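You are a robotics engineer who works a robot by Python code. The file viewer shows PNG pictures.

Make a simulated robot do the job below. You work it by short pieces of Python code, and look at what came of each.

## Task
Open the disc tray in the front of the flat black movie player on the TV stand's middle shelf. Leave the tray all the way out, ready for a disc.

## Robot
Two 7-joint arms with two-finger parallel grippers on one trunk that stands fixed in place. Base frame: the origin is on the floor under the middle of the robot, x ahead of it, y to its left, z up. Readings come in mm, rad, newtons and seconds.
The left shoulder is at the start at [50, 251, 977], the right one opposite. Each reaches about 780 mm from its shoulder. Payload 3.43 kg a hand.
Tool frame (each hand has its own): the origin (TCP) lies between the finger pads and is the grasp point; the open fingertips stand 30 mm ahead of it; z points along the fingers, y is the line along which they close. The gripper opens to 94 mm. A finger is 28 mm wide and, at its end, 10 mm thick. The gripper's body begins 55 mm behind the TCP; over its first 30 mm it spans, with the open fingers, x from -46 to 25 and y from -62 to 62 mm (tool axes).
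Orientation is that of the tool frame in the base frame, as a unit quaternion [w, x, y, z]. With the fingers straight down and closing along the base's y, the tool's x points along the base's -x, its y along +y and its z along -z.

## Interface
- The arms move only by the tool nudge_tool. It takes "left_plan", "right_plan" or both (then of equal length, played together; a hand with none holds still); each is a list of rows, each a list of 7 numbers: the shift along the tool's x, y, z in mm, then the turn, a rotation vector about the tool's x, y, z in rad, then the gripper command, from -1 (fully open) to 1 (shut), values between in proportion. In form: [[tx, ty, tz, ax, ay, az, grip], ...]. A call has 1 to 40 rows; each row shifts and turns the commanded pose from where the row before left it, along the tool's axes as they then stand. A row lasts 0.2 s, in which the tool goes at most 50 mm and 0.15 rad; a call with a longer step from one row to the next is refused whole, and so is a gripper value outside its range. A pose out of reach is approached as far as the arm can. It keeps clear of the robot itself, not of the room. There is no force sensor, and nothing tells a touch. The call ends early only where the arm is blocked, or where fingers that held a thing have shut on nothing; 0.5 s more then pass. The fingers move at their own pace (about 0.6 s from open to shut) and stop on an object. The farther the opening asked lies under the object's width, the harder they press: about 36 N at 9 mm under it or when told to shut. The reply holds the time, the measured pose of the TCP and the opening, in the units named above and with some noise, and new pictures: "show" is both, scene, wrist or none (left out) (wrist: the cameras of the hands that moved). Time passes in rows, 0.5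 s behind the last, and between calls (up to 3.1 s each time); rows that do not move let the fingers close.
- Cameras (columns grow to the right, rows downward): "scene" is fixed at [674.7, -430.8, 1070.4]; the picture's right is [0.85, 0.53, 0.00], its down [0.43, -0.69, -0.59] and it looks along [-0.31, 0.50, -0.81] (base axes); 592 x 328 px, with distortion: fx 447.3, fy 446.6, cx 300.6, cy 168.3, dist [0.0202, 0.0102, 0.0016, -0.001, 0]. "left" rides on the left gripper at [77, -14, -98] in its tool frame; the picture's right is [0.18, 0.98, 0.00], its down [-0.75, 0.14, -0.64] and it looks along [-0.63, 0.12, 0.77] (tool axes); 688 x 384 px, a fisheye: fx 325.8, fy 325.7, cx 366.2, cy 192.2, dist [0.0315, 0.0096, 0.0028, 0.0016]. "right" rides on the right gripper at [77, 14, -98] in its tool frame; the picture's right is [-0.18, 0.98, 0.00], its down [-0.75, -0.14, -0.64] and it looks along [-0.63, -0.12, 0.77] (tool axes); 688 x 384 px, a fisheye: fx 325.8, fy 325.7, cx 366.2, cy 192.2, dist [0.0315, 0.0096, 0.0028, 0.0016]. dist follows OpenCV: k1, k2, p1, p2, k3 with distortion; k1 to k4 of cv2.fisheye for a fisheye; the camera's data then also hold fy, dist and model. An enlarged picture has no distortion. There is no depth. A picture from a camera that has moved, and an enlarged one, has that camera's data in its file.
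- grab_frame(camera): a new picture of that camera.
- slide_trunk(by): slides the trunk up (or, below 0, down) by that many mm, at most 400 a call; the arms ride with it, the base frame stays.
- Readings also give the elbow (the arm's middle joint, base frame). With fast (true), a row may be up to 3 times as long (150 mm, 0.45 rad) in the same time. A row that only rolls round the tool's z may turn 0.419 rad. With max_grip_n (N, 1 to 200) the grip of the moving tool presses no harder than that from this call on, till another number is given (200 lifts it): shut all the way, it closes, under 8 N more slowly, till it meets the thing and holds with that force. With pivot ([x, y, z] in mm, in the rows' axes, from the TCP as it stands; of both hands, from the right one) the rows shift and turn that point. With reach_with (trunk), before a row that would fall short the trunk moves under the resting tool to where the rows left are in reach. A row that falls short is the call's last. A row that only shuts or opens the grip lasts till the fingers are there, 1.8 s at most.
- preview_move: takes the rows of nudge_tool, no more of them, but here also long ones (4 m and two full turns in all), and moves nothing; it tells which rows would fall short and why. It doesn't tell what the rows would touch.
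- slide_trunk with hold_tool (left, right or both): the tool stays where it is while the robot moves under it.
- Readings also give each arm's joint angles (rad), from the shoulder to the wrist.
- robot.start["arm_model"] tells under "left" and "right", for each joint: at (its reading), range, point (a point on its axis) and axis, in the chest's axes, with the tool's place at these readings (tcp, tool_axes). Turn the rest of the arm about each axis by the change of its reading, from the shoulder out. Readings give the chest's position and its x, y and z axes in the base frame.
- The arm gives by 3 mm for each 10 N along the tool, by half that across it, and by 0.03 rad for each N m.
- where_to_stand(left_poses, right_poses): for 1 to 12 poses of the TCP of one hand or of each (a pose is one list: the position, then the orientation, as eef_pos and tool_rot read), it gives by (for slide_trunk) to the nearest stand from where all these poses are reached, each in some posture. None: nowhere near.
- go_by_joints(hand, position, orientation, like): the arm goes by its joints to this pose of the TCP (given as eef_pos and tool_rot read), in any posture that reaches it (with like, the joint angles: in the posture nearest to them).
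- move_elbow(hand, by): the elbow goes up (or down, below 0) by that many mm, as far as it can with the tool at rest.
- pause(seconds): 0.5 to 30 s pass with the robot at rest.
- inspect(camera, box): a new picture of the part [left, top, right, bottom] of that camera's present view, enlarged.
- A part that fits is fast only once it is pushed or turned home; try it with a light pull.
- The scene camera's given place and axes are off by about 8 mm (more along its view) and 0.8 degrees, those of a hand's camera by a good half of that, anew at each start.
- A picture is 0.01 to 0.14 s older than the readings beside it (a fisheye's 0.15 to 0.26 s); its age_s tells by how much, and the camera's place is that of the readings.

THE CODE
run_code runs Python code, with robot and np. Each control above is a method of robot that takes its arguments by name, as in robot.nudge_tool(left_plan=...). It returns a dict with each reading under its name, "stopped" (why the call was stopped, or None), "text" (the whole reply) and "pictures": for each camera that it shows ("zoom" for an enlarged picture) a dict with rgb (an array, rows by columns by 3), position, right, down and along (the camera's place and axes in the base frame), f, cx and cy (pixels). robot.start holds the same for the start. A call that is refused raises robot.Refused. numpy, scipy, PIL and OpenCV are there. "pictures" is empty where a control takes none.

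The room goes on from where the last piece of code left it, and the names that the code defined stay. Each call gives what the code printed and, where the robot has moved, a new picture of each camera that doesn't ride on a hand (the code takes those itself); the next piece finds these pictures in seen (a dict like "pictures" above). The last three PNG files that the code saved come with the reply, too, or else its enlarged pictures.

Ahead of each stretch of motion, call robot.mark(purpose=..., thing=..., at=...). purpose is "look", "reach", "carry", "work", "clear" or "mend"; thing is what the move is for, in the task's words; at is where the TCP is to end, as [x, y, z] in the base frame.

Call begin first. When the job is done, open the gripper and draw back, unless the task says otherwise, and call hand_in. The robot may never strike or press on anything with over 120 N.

Request:
begin()

```text
The code runs in /workdir/runs/start0.
time: 0.0
left_eef_pos: [335.2, 62.0, 536.2]
left_tool_rot: [0.0, 0.0, 1.0, 0.0]
left_width: 93.9
left_joint angles: [0.133, -0.026, -0.628, 1.658, 0.059, -1.782, 0.639]
left_elbow: [104.7, 230.7, 684.7]
right_eef_pos: [344.1, -211.9, 538.7]
right_tool_rot: [0.0, -0.001, 1.0, 0.0]
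right_width: 94.0
right_joint angles: [0.288, 0.614, -0.803, 1.841, 0.628, -1.587, 0.803]
right_elbow: [136.2, -408.9, 738.9]
trunk travel left (down, up): [-193.0, 239.0]
chest position: [0.8, 0.7, 977.0]
chest axes: [[1.0, -0.0004, 0.0], [0.0004, 1.0, 0.0], [0.0, 0.0, 1.0]]
at 0 s; pictures: scene
```

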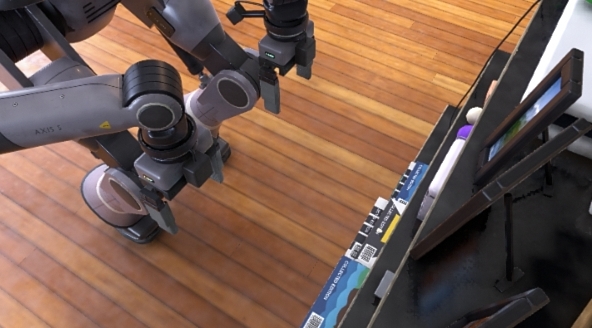

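```python
from PIL import Image
print(robot.start.keys())
print(robot.start['arm_model'])
for c in ['left','right','scene']:
    r=robot.grab_frame(camera=c)
    p=r['pictures'][c]
    print(c,{k:v for k,v in p.items() if k!='rgb'})
    Image.fromarray(p['rgb']).resize((p['rgb'].shape[1]*2,p['rgb'].shape[0]*2),Image.LANCZOS).save(c+'.png')
```

```text
dict_keys(['stopped', 'text', 'time', 'left_eef_pos', 'left_tool_rot', 'left_width', 'left_joint angles', 'left_elbow', 'right_eef_pos', 'right_tool_rot', 'right_width', 'right_joint angles', 'right_elbow', 'trunk travel left (down, up)', 'chest position', 'chest axes', 'pictures', 'arm_model'])
{'left': {'at': [0.13334, -0.02531, -0.62814, 1.65876, 0.05899, -1.78128, 0.63844], 'range': [[-1.15192, 2.96706], [-0.40143, 2.56563], [-2.56563, 2.56563], [0.03491, 2.51327], [-2.86234, 2.86234], [-2.00713, 2.00713], [-3.00197, 3.00197]], 'point': [[50.0, 186.7, 0.0], [50.0, 251.1, 0.0], [61.9, 248.9, -88.5], [105.6, 231.8, -292.4], [182.0, 176.6, -292.7], [335.7, 62.4, -251.8], [335.8, 62.4, -306.8]], 'axis': [[0.0, -1.0, 0.0], [0.9911, 0.0, 0.133], [-0.133, 0.0254, 0.9908], [-0.5852, -0.8088, -0.0578], [-0.7851, 0.583, -0.209], [-0.5962, -0.8029, -0.0002], [-0.0002, -0.0001, 1.0]], 'slides': [False, False, False, False, False, False, False], 'tcp': [335.8, 62.4, -441.8], 'tool_axes': [[-1.0, 0.0003, -0.0002], [0.0003, 1.0, 0.0001], [0.0002, 0.0001, -1.0]]}, 'right': {'at': [0.2878, 0.61488, -0.80215, 1.84097, 0.62849, -1.58668, 0.80338], 'range': [[-1.15192, 2.96706], [-0.40143, 2.56563], [-2.56563, 2.56563], [0.03491, 2.51327], [-2.86234, 2.86234], [-2.00713, 2.00713], [-3.00197, 3.00197]], 'point': [[50.0, -186.7, 0.0], [50.0, -251.1, 0.0], [70.7, -302.6, -69.9], [134.7, -411.1, -237.1], [207.3, -352.7, -251.8], [343.2, -211.8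, -248.6], [343.3, -211.8, -303.6]], 'axis': [[0.0, -1.0, 0.0], [-0.9588, 0.0, -0.2839], [0.2319, -0.5769, -0.7832], [0.5754, -0.5678, 0.5887], [0.694, 0.7198, 0.016], [0.7199, -0.6941, 0.001], [0.0008, -0.0006, -1.0]], 'slides': [False, False, False, False, False, False, False], 'tcp': [343.4, -211.9, -438.6], 'tool_axes': [[-1.0, -0.0003, -0.0008], [-0.0003, 1.0, -0.0006], [0.0008, -0.0006, -1.0]]}}
left {'position': array([258.1,  47. , 633. ]), 'right': array([-1.839e-01,  9.829e-01, -3.000e-04]), 'down': array([0.7547, 0.1414, 0.6408]), 'along': array([ 0.6299,  0.1177, -0.7678]), 'f': 325.8, 'cx': 366.2, 'cy': 192.2, 'fy': 325.7, 'dist': array([0.0315, 0.0096, 0.0028, 0.0016]), 'model': 'fisheye', 'age_s': 0.252}
right {'position': array([ 265.4, -197.2,  636.9]), 'right': array([ 1.837e-01,  9.830e-01, -5.000e-04]), 'down': array([ 0.7536, -0.1405,  0.6422]), 'along': array([ 0.6311, -0.1184, -0.7665]), 'f': 325.8, 'cx': 366.2, 'cy': 192.2, 'fy': 325.7, 'dist': array([0.0315, 0.0096, 0.0028, 0.0016]), 'model': 'fisheye', 'age_s': 0.229}
scene {'position': array([ 674.7, -430.8, 1070.4]), 'right': array([0.8488, 0.5288, 0.    ]), 'down': array([ 0.4287, -0.6882, -0.5853]), 'along': array([-0.3095,  0.4968, -0.8108]), 'f': 447.3, 'cx': 300.6, 'cy': 168.3, 'fy': 446.6, 'dist': array([ 0.0202,  0.0102,  0.0016, -0.001 ,  0.    ]), 'model': 'radial', 'age_s': 0.104}
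at 0 s; pictures: left.png, right.png, scene.png
```

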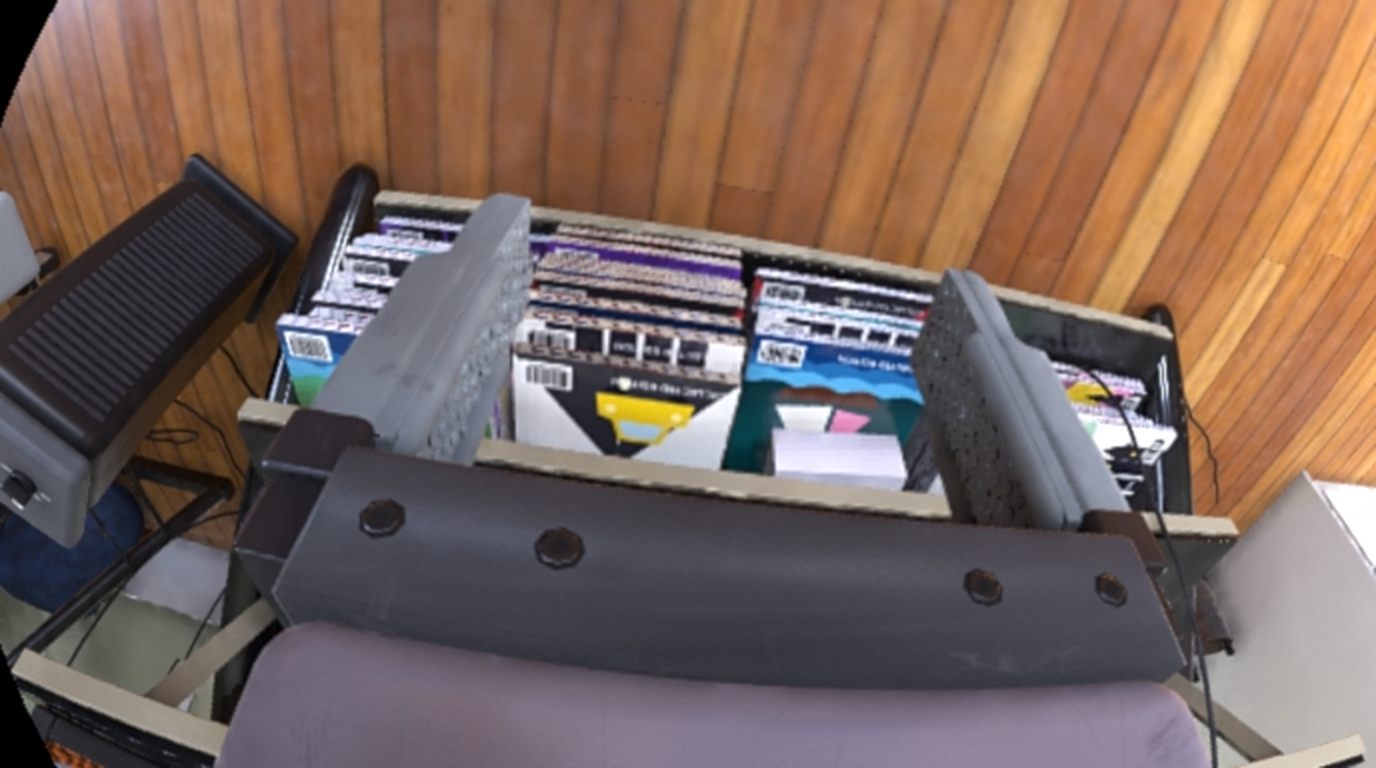

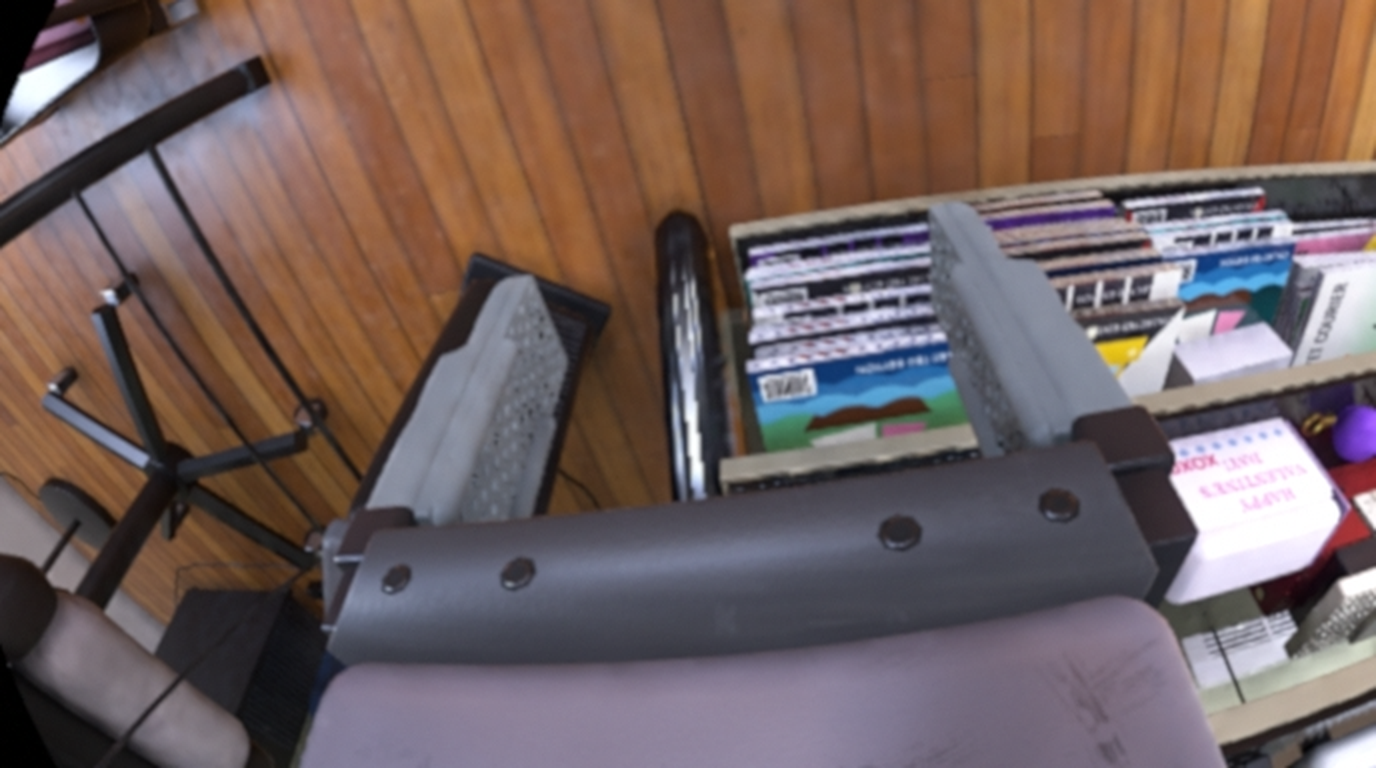

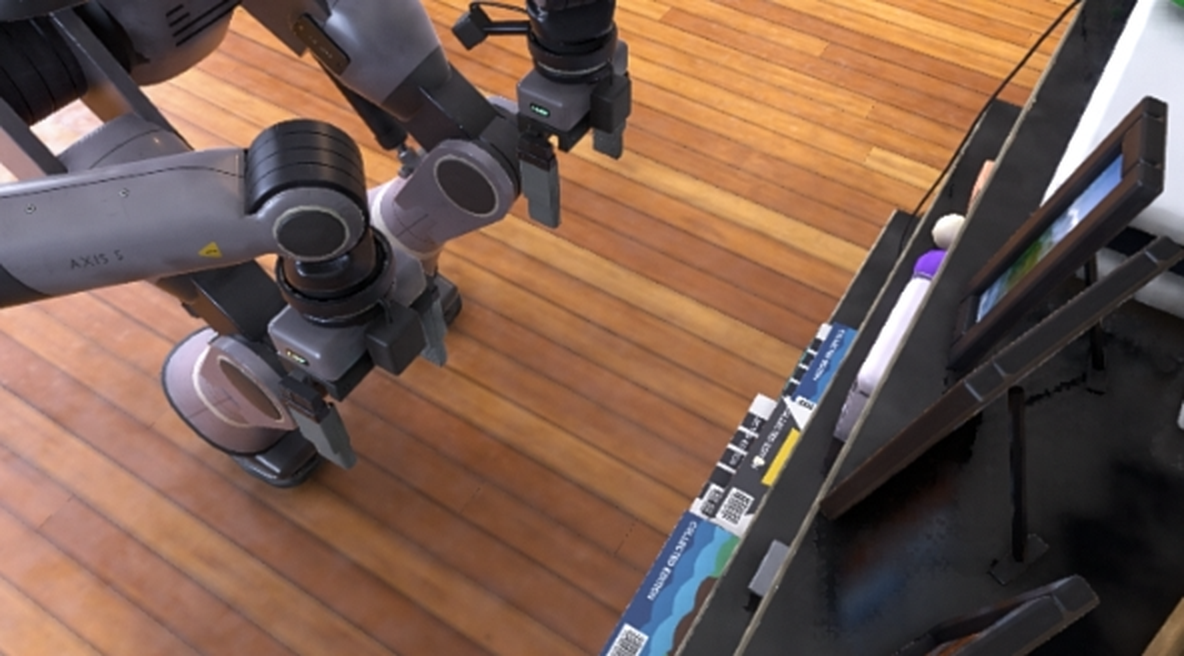

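```python
import cv2
from scipy.spatial.transform import Rotation as Rot
def ray(p,u,v):
    K=np.array([[p['f'],0,p['cx']],[0,p.get('fy',p['f']),p['cy']],[0,0,1.]])
    pt=np.array([[[u,v]]],float)
    if p.get('model')=='fisheye': n=cv2.fisheye.undistortPoints(pt,K,np.array(p['dist']))[0,0]
    elif 'dist' in p and p['dist'] is not None: n=cv2.undistortPoints(pt,K,np.array(p['dist']))[0,0]
    else: n=[(u-p['cx'])/p['f'],(v-p['cy'])/p.get('fy',p['f'])]
    d=n[0]*np.array(p['right'])+n[1]*np.array(p['down'])+np.array(p['along'])
    return np.array(p['position'],float),d/np.linalg.norm(d)
def tri(*rays):
    A=np.zeros((3,3));b=np.zeros(3)
    for o,d in rays:
        M=np.eye(3)-np.outer(d,d);A+=M;b+=M@o
    X=np.linalg.solve(A,b)
    return X.round(1),[round(float(np.linalg.norm(np.cross(X-o,d))),1) for o,d in rays]
def proj(p,X):
    X=np.atleast_2d(np.array(X,float))-p['position']
    c=np.stack([X@p['right'],X@p['down'],X@p['along']],1)
    K=np.array([[p['f'],0,p['cx']],[0,p.get('fy',p['f']),p['cy']],[0,0,1.]])
    if p.get('model')=='fisheye':
        r=np.hypot(c[:,0],c[:,1]);th=np.arctan2(r,c[:,2]);k=p['dist']
        td=th*(1+k[0]*th**2+k[1]*th**4+k[2]*th**6+k[3]*th**8)
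        s=td/np.maximum(r,1e-9)
        return np.stack([K[0,0]*c[:,0]*s+K[0,2],K[1,1]*c[:,1]*s+K[1,2]],1)
    return cv2.projectPoints(c.reshape(-1,1,3),np.zeros(3),np.zeros(3),K,np.array(p['dist']) if p.get('dist') is not None else None)[0][:,0]
def onplane(r,ax,val):
    o,d=r;return (o+d*(val-o[ax])/d[ax]).round(1)
P={c:robot.grab_frame(camera=c)['pictures'][c] for c in ['left','right','scene']}
L,R_,S=P['left'],P['right'],P['scene']
print(tri(ray(L,378/2,195/2),ray(R_,732/2,228/2)))
print(tri(ray(L,241/2,402/2),ray(R_,722/2,462/2)))
print('sticker',tri(ray(L,308/2,346/2),ray(R_,788/2,385/2)))
print('far corner',tri(ray(L,1238/2,520/2),ray(S,998/2,101/2)))
print('far corner',tri(ray(L,1238/2,520/2),ray(S,895/2,210/2)))
print('low far corner',tri(ray(L,1170/2,325/2),ray(S,895/2,210/2)))
for x in [560,600,640]:
  print(x,onplane(ray(L,15/2,660/2),0,x),onplane(ray(L,1362/2,740/2),0,x),onplane(ray(R_,1300/2,690/2),0,x),onplane(ray(S,830/2,480/2),0,x),onplane(ray(S,1080/2,10/2),0,x))
r=robot.inspect(camera='right',box=[560,270,688,384]);Image.fromarray(r['pictures']['zoom']['rgb']).rotate(180).save('a.png')
print({k:v for k,v in r['pictures']['zoom'].items() if k!='rgb'},r['pictures']['zoom']['rgb'].shape)
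r=robot.inspect(camera='left',box=[0,280,140,384]);Image.fromarray(r['pictures']['zoom']['rgb']).rotate(180).save('b.png')
```

```text
(array([ 530.1, -247.1,   92.8]), [1.2, 1.2])
(array([ 587.5, -264.4,  330.8]), [2.3, 2.3])
sticker (array([ 553.8, -212.5,  297.1]), [0.8, 0.8])
far corner (array([617.6, 653.5, 295.6]), [5.4, 5.4])
far corner (array([546.3, 440.6, 340.4]), [75.8, 75.8])
low far corner (array([544.7, 658.3,  41.6]), [2.7, 2.7])
560 [ 560.  -276.3  572.7] [560.  573.2 568.5] [560.   20.1 563.3] [  560.   2049.8 -3230.7] [  560.   7853.4 -3749.5]
600 [ 600.  -319.1  564.7] [600. 643. 560.] [600.   49.6 553.3] [  600.   1184.7 -1730.8] [  600.   4964.4 -2068.6]
640 [ 640.  -362.   556.7] [640.  712.7 551.4] [640.   79.1 543.3] [ 640.   319.7 -230.8] [ 640.  2075.4 -387.8]
{'position': array([ 265.4, -197.2,  636.9]), 'right': array([ 1.837e-01,  9.830e-01, -5.000e-04]), 'down': array([ 0.7536, -0.1405,  0.6422]), 'along': array([ 0.6311, -0.1184, -0.7665]), 'f': 721.3, 'cx': -490.0, 'cy': -105.7, 'age_s': 0.229} (688, 688, 3)
at 0 s; pictures: a.png, b.png
```

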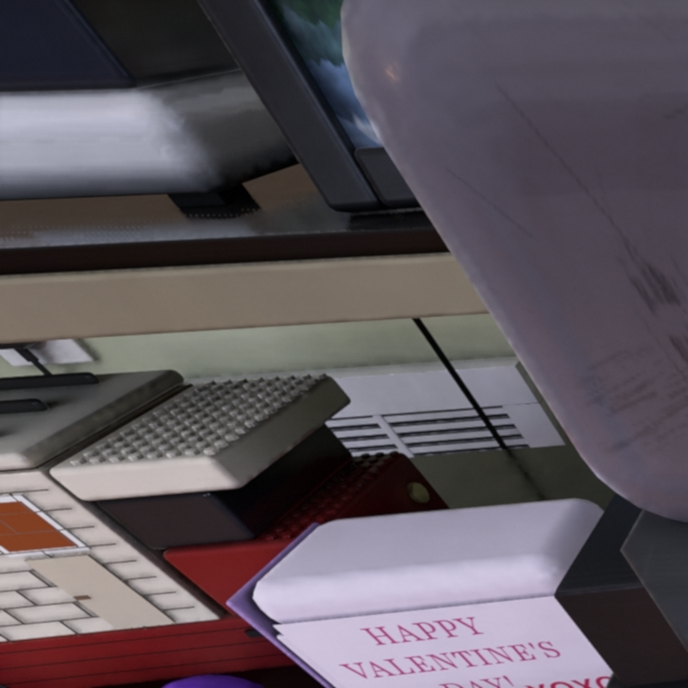

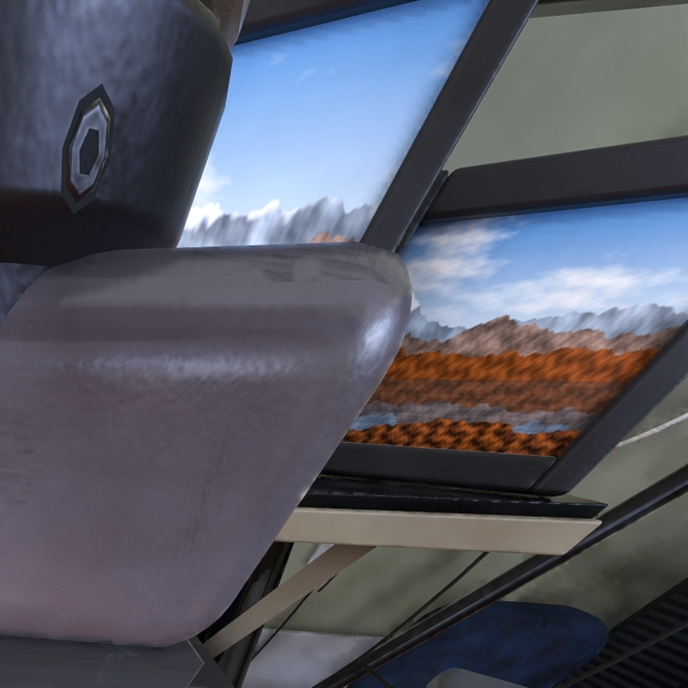

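```python
for uv in [(385,285),(425,195),(465,132),(474,115)]:
    print(uv,[onplane(ray(S,*uv),2,z) for z in (340,400,450)])
for uv in [(366,328),(415,240),(540,5)]:
    print('top edge',uv,[onplane(ray(S,*uv),2,z) for z in (560,580)])
for uv in [(338,328),(498,50)]:
    print('mid edge',uv,[onplane(ray(S,*uv),2,z) for z in (310,330)])
r=robot.inspect(camera='scene',box=[320,190,460,328]);Image.fromarray(r['pictures']['zoom']['rgb']).save('a.png')
r=robot.inspect(camera='right',box=[550,160,688,300]);Image.fromarray(r['pictures']['zoom']['rgb']).rotate(180).save('b.png')
r=robot.inspect(camera='right',box=[340,160,500,300]);Image.fromarray(r['pictures']['zoom']['rgb']).rotate(180).save('c.png')
```

```text
(385, 285) [array([ 645.9, -114.5,  340. ]), array([ 648.2, -140.5,  400. ]), array([ 650.2, -162.1,  450. ])]
(425, 195) [array([633.1,  89.8, 340. ]), array([636.5,  47. , 400. ]), array([639.4,  11.4, 450. ])]
(465, 132) [array([643.2, 283.9, 340. ]), array([645.8, 225.2, 400. ]), array([647.9, 176.3, 450. ])]
(474, 115) [array([642.9, 341.5, 340. ]), array([645.5, 278.1, 400. ]), array([647.7, 225.2, 450. ])]
top edge (366, 328) [array([ 658.1, -266.1,  560. ]), array([ 658.7, -272.5,  580. ])]
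top edge (415, 240) [array([ 661.1, -136.4,  560. ]), array([ 661.6, -148. ,  580. ])]
top edge (540, 5) [array([662.6, 446.4, 560. ]), array([663. , 412.1, 580. ])]
mid edge (338, 328) [array([ 610.5, -210. ,  310. ]), array([ 612.2, -215.8,  330. ])]
mid edge (498, 50) [array([617.3, 625. , 310. ]), array([618.8, 597.3, 330. ])]
at 0 s; pictures: a.png, b.png, c.png
```

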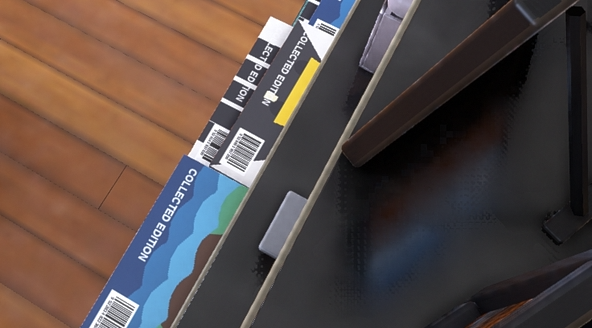

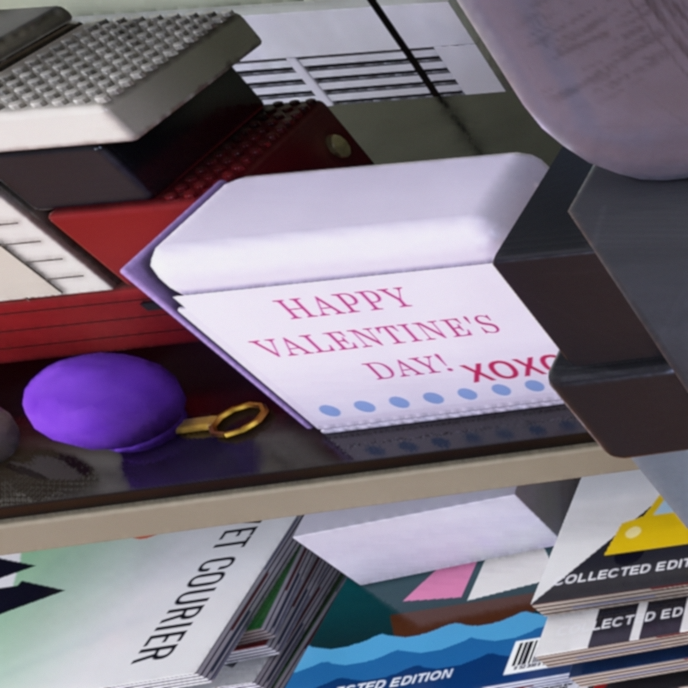

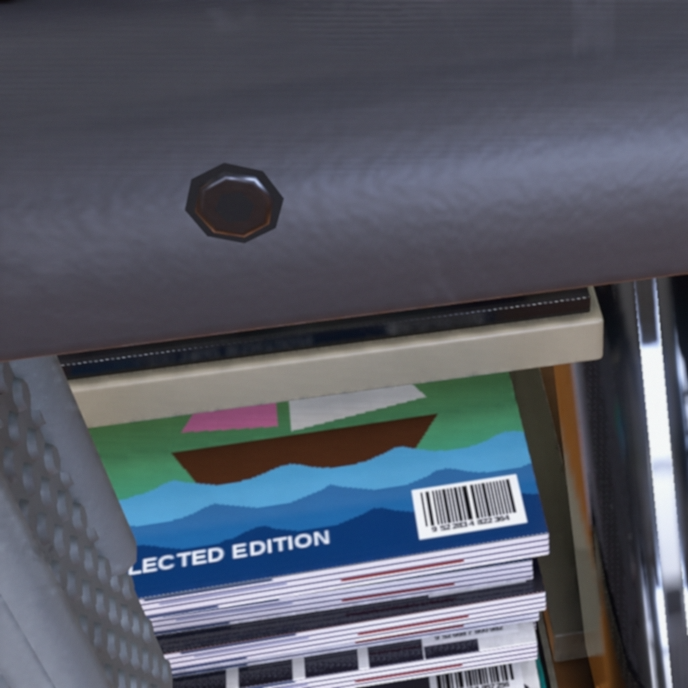

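```python
def q2R(q): return Rot.from_quat([q[1],q[2],q[3],q[0]])
def R2q(R):
    x,y,z,w=R.as_quat();return [float(w),float(x),float(y),float(z)]
R0=q2R([0,0,1,0])
def ori(pitch,yaw=0,roll=0):
    # pitch: degrees below horizontal
    return Rot.from_euler('z',yaw,degrees=True)*Rot.from_euler('y',-(90-pitch),degrees=True)*R0*Rot.from_euler('z',roll,degrees=True)
def rows_from(poses,grips):
    rows=[]
    for (p0,Ra),(p1,Rb),g in zip(poses[:-1],poses[1:],grips):
        rows.append([float(v) for v in list(Ra.inv().apply(np.array(p1)-np.array(p0)))+list((Ra.inv()*Rb).as_rotvec())+[g]])
    return rows
def line(p0,Ra,p1,Rb,g0,g1,n=None,vmax=35,wmax=0.13):
    p0=np.array(p0,float);p1=np.array(p1,float);rv=(Ra.inv()*Rb).as_rotvec()
    if n is None: n=max(2,int(np.ceil(1.3*max(np.linalg.norm(p1-p0)/vmax,np.linalg.norm(rv)/wmax))))
    t=np.linspace(0,1,n+1);s=0.5*t+0.5*(3*t**2-2*t**3)
    poses=[(p0+(p1-p0)*k,Ra*Rot.from_rotvec(rv*k)) for k in s]
    return rows_from(poses,[g0+(g1-g0)*k for k in t[1:]])
print(ori(45).as_matrix().round(2))
for pit in (20,30,45):
  for pos in ([640,-100,370],[680,-100,370],[680,-200,370],[660,0,370]):
    r=robot.where_to_stand(right_poses=[pos+R2q(ori(pit))]);print(pit,pos,r['text'])
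st=robot.start
rows=line(st['right_eef_pos'],q2R(st['right_tool_rot']),[470,-160,535],ori(45),-1,-1)
print(len(rows),robot.preview_move(right_plan=rows)['text'])
```

```text
[[-0.71  0.    0.71]
 [ 0.    1.    0.  ]
 [-0.71  0.   -0.71]]
20 [640, -100, 370] by: None
20 [680, -100, 370] by: None
20 [680, -200, 370] by: None
20 [660, 0, 370] by: None
30 [640, -100, 370] by: None
30 [680, -100, 370] by: None
30 [680, -200, 370] by: None
30 [660, 0, 370] by: None
45 [640, -100, 370] by: None
45 [680, -100, 370] by: None
45 [680, -200, 370] by: None
45 [660, 0, 370] by: None
8 every row is in reach
at 0 s; pictures: scene
```

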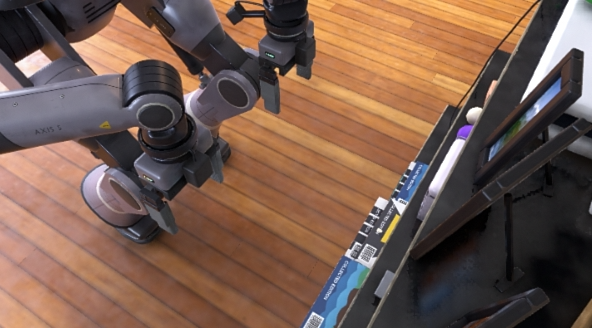

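```python
for roll in (0,90,-90,180):
 for pit in (30,):
  for pos in ([500,-150,400],[560,-150,370],[600,-150,370],[630,-150,370],[660,-150,370]):
    r=robot.where_to_stand(right_poses=[pos+R2q(ori(pit,0,roll))]);print(roll,pit,pos,r['text'])
from scipy.optimize import least_squares
AM=robot.start['arm_model']
def fk(h,q):
    m=AM[h];R=Rot.identity();t=np.zeros(3);pts=[]
    for i in range(7):
        pt=np.array(m['point'][i]);ax=np.array(m['axis'][i]);Ri=Rot.from_rotvec(ax/np.linalg.norm(ax)*(q[i]-m['at'][i]))
        pts.append(R.apply(pt)+t)
        t=t+R.apply(pt-Ri.apply(pt));R=R*Ri
    return R.apply(m['tcp'])+t,R*Rot.from_matrix(np.array(m['tool_axes']).T),np.array(pts)
def ik(h,pos,Rt,chz,q0):
    rg=np.array(AM[h]['range'])
    def f(q):
        p,R,_=fk(h,q);return np.r_[p+[0,0,chz]-pos,200*(R.inv()*Rt).as_rotvec(),0.3*(q-q0)]
    s=least_squares(f,q0,bounds=(rg[:,0],rg[:,1]));return s.x.round(2),np.linalg.norm(s.fun[:6]).round(1)
for pos in ([600,-150,370],[640,-100,370],[660,-150,370]):
    print(ik('right',np.array(pos),ori(35),784,np.array(AM['right']['at'])))
```

```text
0 30 [500, -150, 400] by: -100.0
0 30 [560, -150, 370] by: -100.0
0 30 [600, -150, 370] by: None
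0 30 [630, -150, 370] by: None
0 30 [660, -150, 370] by: None
90 30 [500, -150, 400] by: None
90 30 [560, -150, 370] by: -100.0
90 30 [600, -150, 370] by: None
90 30 [630, -150, 370] by: None
90 30 [660, -150, 370] by: None
-90 30 [500, -150, 400] by: -100.0
-90 30 [560, -150, 370] by: -100.0
-90 30 [600, -150, 370] by: None
-90 30 [630, -150, 370] by: None
-90 30 [660, -150, 370] by: None
180 30 [500, -150, 400] by: -100.0
180 30 [560, -150, 370] by: -100.0
180 30 [600, -150, 370] by: None
180 30 [630, -150, 370] by: None
180 30 [660, -150, 370] by: None
(array([ 0.55,  0.26, -0.89,  1.18, -0.24, -0.74,  1.09]), np.float64(0.0))
(array([ 0.73,  0.06, -0.99,  0.83, -0.25, -0.67,  1.19]), np.float64(0.0))
(array([ 0.74,  0.12, -0.92,  0.78, -0.18, -0.56,  1.07]), np.float64(0.0))
at 0 s; pictures: scene
```

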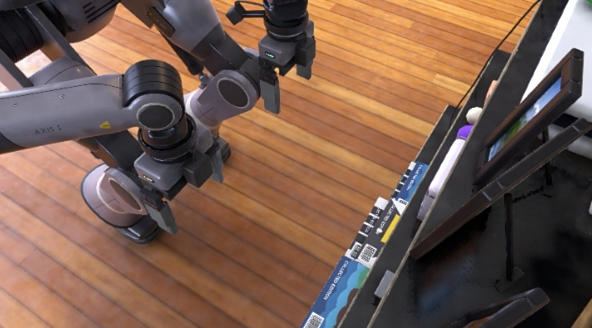

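```python
cur_p=np.array([470,-160,570.]);cur_R=ori(40)
robot.mark(purpose='reach',thing='movie player on the middle shelf',at=cur_p.tolist())
rows=line(st['right_eef_pos'],q2R(st['right_tool_rot']),cur_p,cur_R,-1,-1)
r=robot.nudge_tool(right_plan=rows);print(r['text'])
def snap(name,c='right',rot=True):
    p=robot.grab_frame(camera=c)['pictures'][c]
    im=Image.fromarray(p['rgb']).resize((1376,768),Image.LANCZOS)
    (im.rotate(180) if rot else im).save(name);return p
V1=snap('a.png')
```

```text
time: 2.2
left_eef_pos: [335.3, 61.9, 536.4]
left_tool_rot: [0.0, 0.0, 1.0, 0.0]
left_width: 93.9
left_joint angles: [0.134, -0.026, -0.628, 1.656, 0.059, -1.778, 0.639]
left_elbow: [104.7, 230.7, 684.7]
right_eef_pos: [470.4, -159.5, 569.8]
right_tool_rot: [0.425, 0.001, 0.905, -0.001]
right_width: 94.0
right_joint angles: [0.255, 0.473, -0.894, 1.747, -0.262, -1.03, 1.1]
right_elbow: [128.3, -373.5, 716.6]
right joints allow a turn about the tool's z of: [1.745, -5.411]
trunk travel left (down, up): [-193.0, 239.0]
chest position: [-0.2, -0.1, 977.4]
chest axes: [[1.0, 0.0, 0.0001], [0.0, 1.0, 0.0], [-0.0001, 0.0, 1.0]]
at 2 s; pictures: scene, a.png
```

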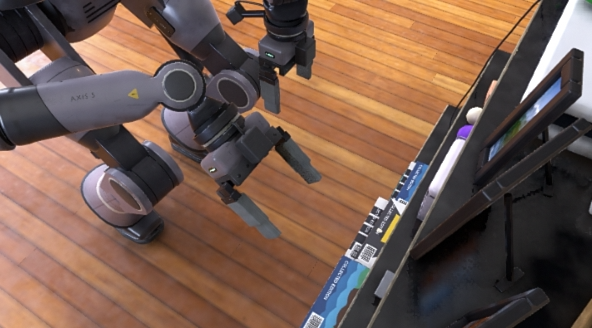

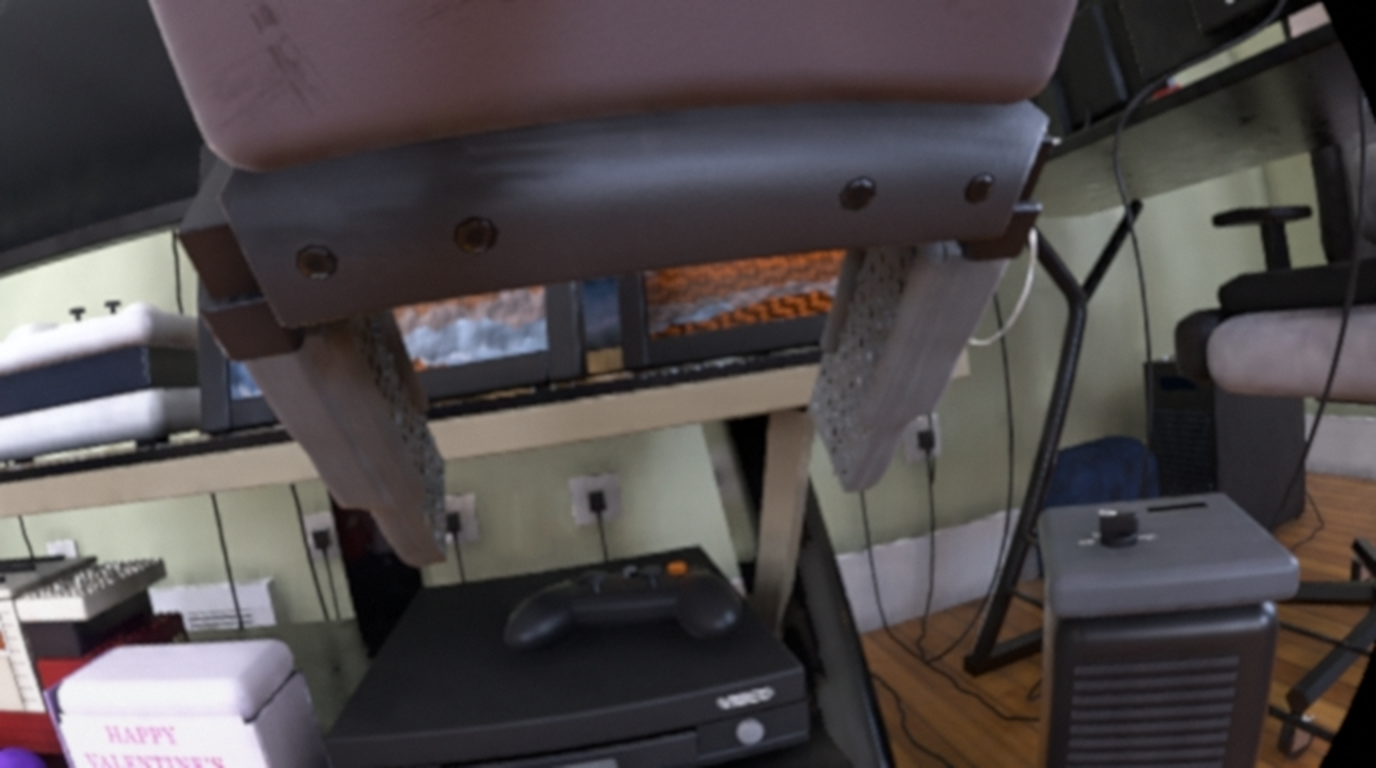

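```python
def zoom(name,box,c='right',rot=True):
    p=robot.inspect(camera=c,box=box)['pictures']['zoom']
    im=Image.fromarray(p['rgb'])
    a=(np.clip((np.array(im)/255.)**0.7*1.1,0,1)*255).astype(np.uint8);im=Image.fromarray(a)
    (im.rotate(180) if rot else im).save(name);print(name,p['rgb'].shape);return p
def zr(p,u,v):
    h,w=p['rgb'].shape[:2];return ray(p,w-1-u,h-1-v)
Z1=zoom('a.png',[270,0,540,130])
Z1b=zoom('b.png',[275,0,365,70])
Z1c=zoom('c.png',[340,0,540,70])
```

```text
a.png (688, 688, 3)
b.png (688, 688, 3)
c.png (688, 688, 3)
at 2 s; pictures: a.png, b.png, c.png
```

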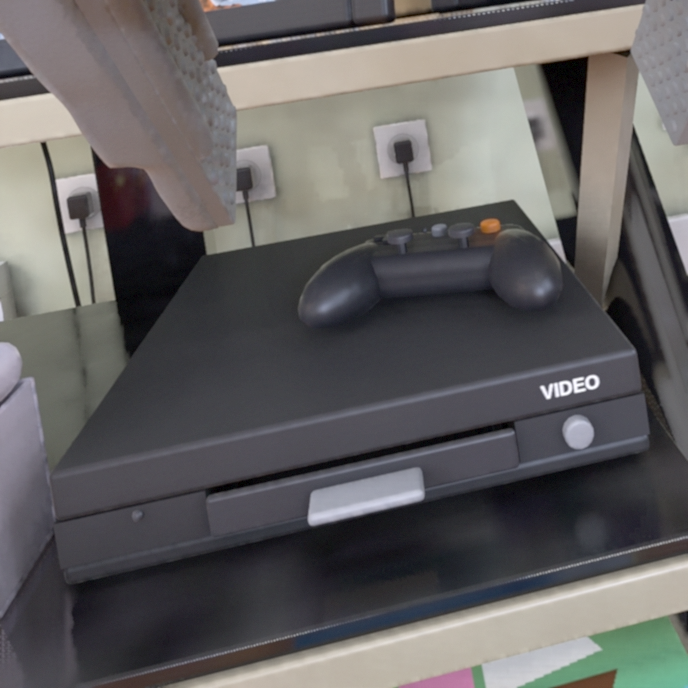

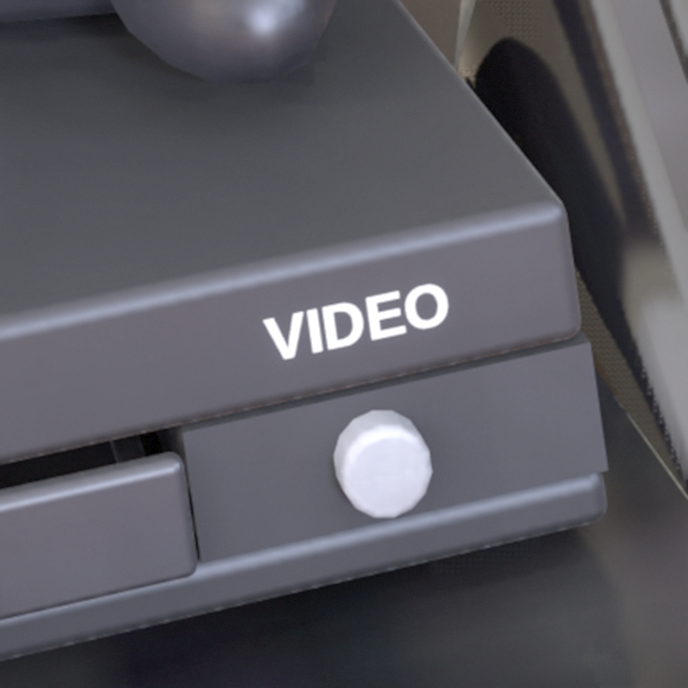

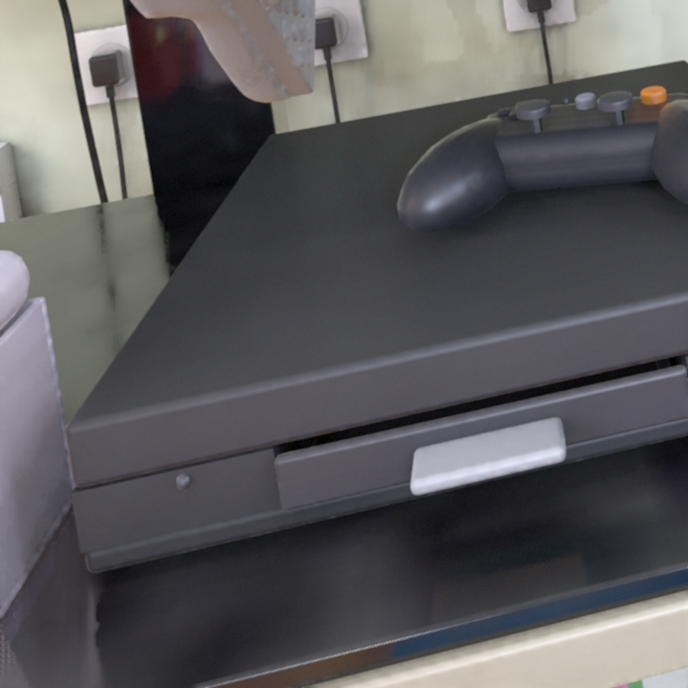

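```python
X,e=tri(zr(Z1,368,500),ray(S,385,285));print(X,e)
uv=proj(V1,X)[0];print(uv)
Z1d=zoom('a.png',[360,0,450,10])
ZS=zoom('b.png',[355,258,415,312],'scene',False)
print(onplane(zr(Z1,578,434),0,X[0]+15))
```

```text
[ 647.9 -121.7  369.8] [5.3, 5.3]
[396.93076761  -7.75578601]
a.png (688, 688, 3)
b.png (328, 592, 3)
[ 662.9 -216.4  371.4]
at 2 s; pictures: a.png, b.png
```

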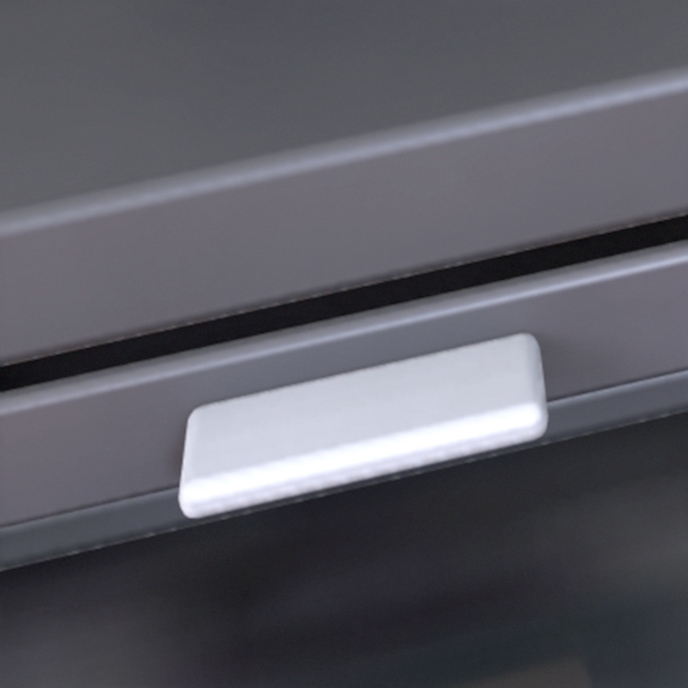

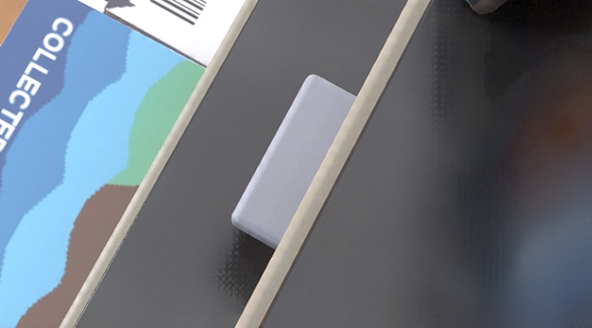

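```python
print(tri(zr(Z1d,181,487),ray(ZS,309,73)),tri(zr(Z1d,547,410),ray(ZS,230,217)))
for chz in (784,800,820):
  for pit in (25,35):
    print(chz,pit,ik('right',np.array([635,-122,385]),ori(pit),chz,np.array([0.255, 0.473, -0.894, 1.747, -0.262, -1.03, 1.1])))
for y in (0,50,100): print('L knee',onplane(ray(S,232,93),1,y))
for y in (-150,-200,-250): print('R knee',onplane(ray(S,160,165),1,y),'ankle',onplane(ray(S,122,192),1,y))
print('foot',onplane(ray(S,143,243),2,0),onplane(ray(S,226,160),2,0))
_=zoom('a.png',[60,0,340,250],'scene',False)
```

```text
(array([639.7, -97.8, 374.2]), [5.8, 5.8]) (array([ 639.8, -146. ,  373.8]), [5.0, 5.0])
784 25 (array([ 0.62,  0.13, -0.9 ,  0.97, -0.58, -0.62,  1.36]), np.float64(0.0))
784 35 (array([ 0.67,  0.14, -0.89,  0.99, -0.22, -0.72,  1.06]), np.float64(0.0))
800 25 (array([ 0.62,  0.1 , -0.92,  0.88, -0.65, -0.58,  1.45]), np.float64(0.0))
800 35 (array([ 0.67,  0.11, -0.9 ,  0.92, -0.26, -0.66,  1.1 ]), np.float64(0.0))
820 25 (array([ 0.65,  0.07, -0.96,  0.75, -0.76, -0.53,  1.6 ]), np.float64(0.0))
820 35 (array([ 0.67,  0.07, -0.9 ,  0.81, -0.32, -0.59,  1.16]), np.float64(0.0))
L knee [260.1   0.  493.5]
L knee [212.   50.  426.5]
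L knee [163.9 100.  359.6]
R knee [ 191.4 -150.   397. ] ankle [ -25. -150.  127.]
R knee [ 277.5 -200.   516.9] ankle [  99.6 -200.   295. ]
R knee [ 363.5 -250.   636.8] ankle [ 224.2 -250.   463. ]
foot [  43.1 -198.6    0. ] [ 60.6 133.2   0. ]
a.png (328, 592, 3)
at 2 s; pictures: a.png
```

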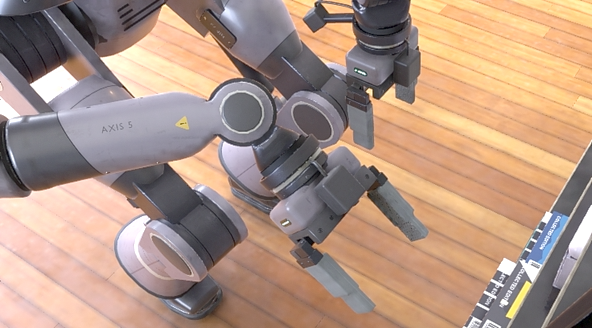

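```python
robot.mark(purpose='reach',thing='disc tray pull tab',at=[470,-160,405])
r=robot.slide_trunk(by=-165);print(r['text'])
V2=snap('a.png')
u,v=proj(V2,X)[0];print(u,v)
Z2=zoom('b.png',[int(u-45),int(v-45),int(u+45),int(v+45)])
Z2b=zoom('c.png',[int(u-150),max(0,int(v-100)),int(u+150),int(v+100)])
```

```text
time: 3.9
left_eef_pos: [336.7, 62.9, 449.7]
left_tool_rot: [0.001, 0.0, 1.0, 0.0]
left_width: 93.9
left_joint angles: [0.133, -0.024, -0.628, 1.662, 0.059, -1.782, 0.639]
left_elbow: [105.8, 229.9, 598.7]
left hand out of reach, approached as far as the arm can: row 1 (row 1: the arm would meet the robot's body; short by 79.0 mm and 0.0 rad)
right_eef_pos: [470.0, -160.6, 485.0]
right_tool_rot: [0.425, 0.0, 0.905, -0.001]
right_width: 94.0
right_joint angles: [0.255, 0.475, -0.892, 1.751, -0.26, -1.031, 1.096]
right_elbow: [131.0, -373.2, 630.9]
trunk travel left (down, up): [-107.0, 325.0]
chest position: [-0.1, 0.1, 892.6]
chest axes: [[1.0, 0.0, -0.0001], [0.0, 1.0, 0.0], [0.0001, 0.0, 1.0]]
411.07844660466344 64.65626402625206
b.png (688, 688, 3)
c.png (688, 688, 3)
at 4 s; pictures: scene, a.png, b.png, c.png
```

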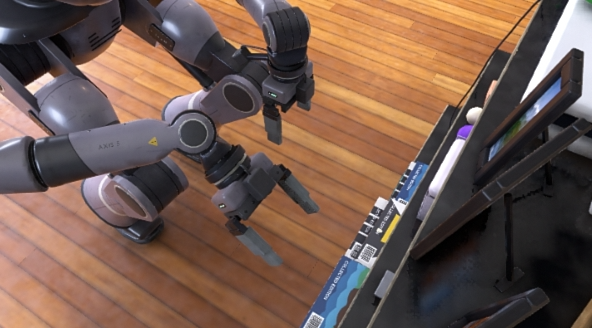

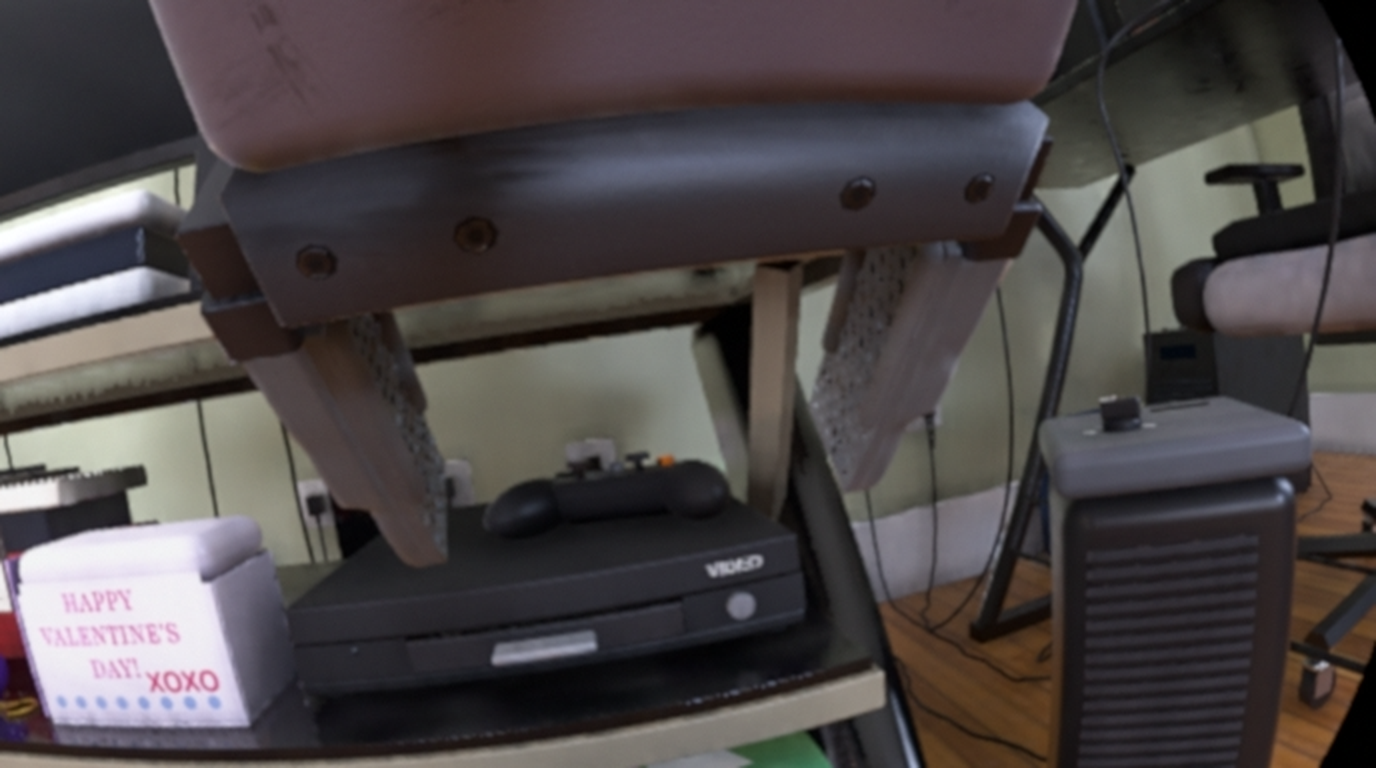

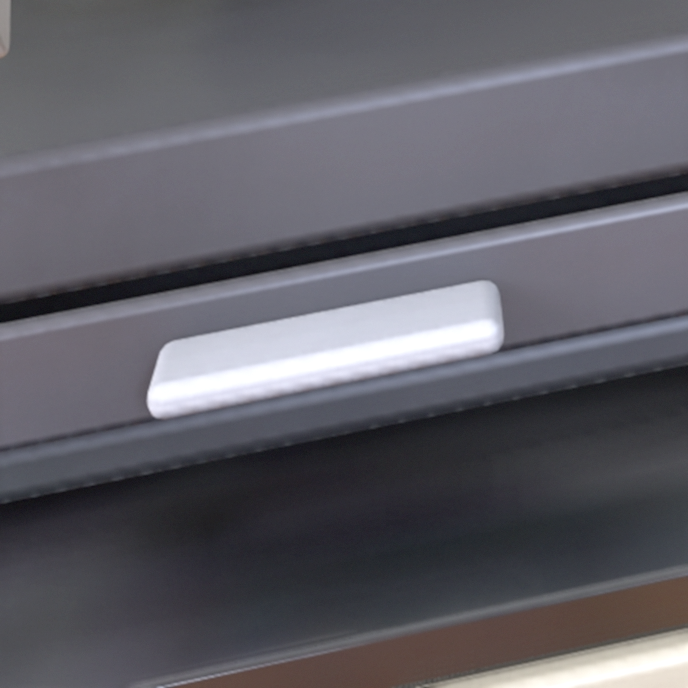

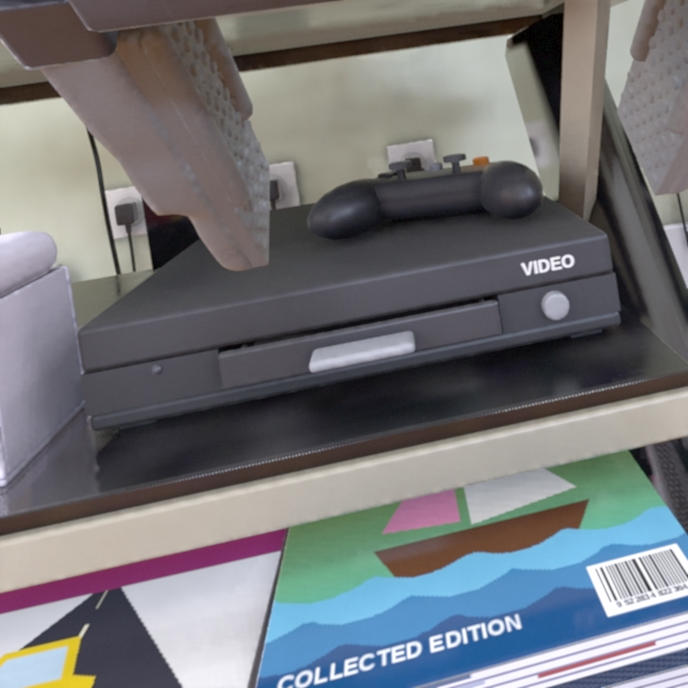

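```python
def T(n,a,b): 
    x=tri(a,b);print(n,x);return x[0]
T('tab root L',zr(Z1d,191,408),zr(Z2,163,343))
T('tab root R',zr(Z1d,537,334),zr(Z2,495,281))
T('tab front bottom L',zr(Z1d,183,516),zr(Z2,151,416))
T('tab front bottom R',zr(Z1d,545,434),zr(Z2,501,349))
T('tab front top L',zr(Z1d,181,487),zr(Z2,149,387))
T('tab front top R',zr(Z1d,545,405),zr(Z2,501,320))
T('led',zr(Z1,137,515),zr(Z2b,157,369))
T('button',zr(Z1,578,432),zr(Z2b,555,305))
T('O',zr(Z1,592,382),zr(Z2b,567,261))
T('top L',zr(Z1,52,472),zr(Z2b,80,331))
T('top R',zr(Z1,636,348),zr(Z2b,608,235))
T('top back R',zr(Z1,514,200),zr(Z2b,508,181))
T('tray TL',zr(Z1,207,496),zr(Z2b,219,353))
T('tray TR',zr(Z1,514,429),zr(Z2b,498,300))
T('tray BL',zr(Z1,212,537),zr(Z2b,224,388))
T('tray BR',zr(Z1,519,467),zr(Z2b,501,334))
T('bottom L',zr(Z1,68,584),zr(Z2b,94,429))
T('bottom R',zr(Z1,648,450),zr(Z2b,620,323))
```

```text
tab root L (array([693. , -85.8, 353.4]), [0.4, 0.4])
tab root R (array([ 692.8, -140.7,  353.3]), [0.0, 0.0])
tab front bottom L (array([674.5, -85.6, 349.6]), [0.4, 0.4])
tab front bottom R (array([ 675.7, -140.2,  348.9]), [0.2, 0.2])
tab front top L (array([673.5, -86.1, 354.6]), [0.4, 0.4])
tab front top R (array([ 674.6, -140.9,  353.9]), [0.2, 0.2])
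led (array([697. ,  -1.6, 357.3]), [0.8, 0.8])
button (array([ 696.3, -225. ,  351.1]), [1.0, 1.0])
O (array([ 695.6, -235.9,  375.7]), [0.9, 0.9])
top L (array([700.1,  35.7, 384.5]), [1.1, 1.1])
top R (array([ 702.8, -264.9,  384.6]), [1.4, 1.4])
top back R (array([1164.9, -290.7,  348.7]), [1.4, 1.4])
tray TL (array([695. , -35.5, 360.4]), [0.8, 0.8])
tray TR (array([ 694.8, -191.6,  360.8]), [1.0, 1.0])
tray BL (array([692.6, -36.1, 341.8]), [0.6, 0.6])
tray BR (array([ 695.4, -191. ,  340.6]), [0.6, 0.6])
bottom L (array([696.6,  34.1, 332. ]), [1.2, 1.2])
bottom R (array([ 696.4, -262. ,  333.3]), [1.8, 1.8])
at 4 s; pictures: none, as the robot has not moved
```

```python
old=Z2
Z2=zoom('b.png',[int(u-45),int(v-45),int(u+45),int(v+45)])
Z2b=zoom('c.png',[int(u-150),max(0,int(v-100)),int(u+150),int(v+100)])
for p in (V1,Z1,Z1d,old,Z2,Z2b): print({k:v for k,v in p.items() if k!='rgb'})
ZS2=zoom('a.png',[200,150,420,310],'scene',False)
print(robot.grab_frame(camera='right')['text'])
```

```text
b.png (688, 688, 3)
c.png (688, 688, 3)
{'position': array([ 344.4, -146.2,  573. ]), 'right': array([0.1201, 0.9828, 0.1405]), 'down': array([-0.0116, -0.1402,  0.9901]), 'along': array([ 0.9927, -0.1206, -0.0054]), 'f': 325.8, 'cx': 366.2, 'cy': 192.2, 'fy': 325.7, 'dist': array([0.0315, 0.0096, 0.0028, 0.0016]), 'model': 'fisheye', 'age_s': 0.222}
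{'position': array([ 344.4, -146.2,  573. ]), 'right': array([0.1201, 0.9828, 0.1405]), 'down': array([-0.0116, -0.1402,  0.9901]), 'along': array([ 0.9927, -0.1206, -0.0054]), 'f': 688.1, 'cx': 233.8, 'cy': 661.7, 'age_s': 0.222}
{'position': array([ 344.4, -146.2,  573. ]), 'right': array([0.1201, 0.9828, 0.1405]), 'down': array([-0.0116, -0.1402,  0.9901]), 'along': array([ 0.9927, -0.1206, -0.0054]), 'f': 2181.2, 'cx': 46.7, 'cy': 1753.5, 'age_s': 0.222}
{'position': array([ 345.1, -146.1,  487.5]), 'right': array([0.1192, 0.9827, 0.1419]), 'down': array([-0.011 , -0.1415,  0.9899]), 'along': array([ 0.9929, -0.1195, -0.006 ]), 'f': 2047.8, 'cx': 28.2, 'cy': 1221.3, 'age_s': 0.206}
{'position': array([ 345.1, -146.1,  487.5]), 'right': array([0.1192, 0.9827, 0.1419]), 'down': array([-0.011 , -0.1415,  0.9899]), 'along': array([ 0.9929, -0.1195, -0.006 ]), 'f': 2047.8, 'cx': 28.2, 'cy': 1221.3, 'age_s': 0.206}
{'position': array([ 345.1, -146.1,  487.5]), 'right': array([0.1192, 0.9827, 0.1419]), 'down': array([-0.011 , -0.1415,  0.9899]), 'along': array([ 0.9929, -0.1195, -0.006 ]), 'f': 606.7, 'cx': 226.8, 'cy': 597.8, 'age_s': 0.206}
a.png (328, 592, 3)
taken
at 4 s; pictures: b.png, c.png, a.png
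```

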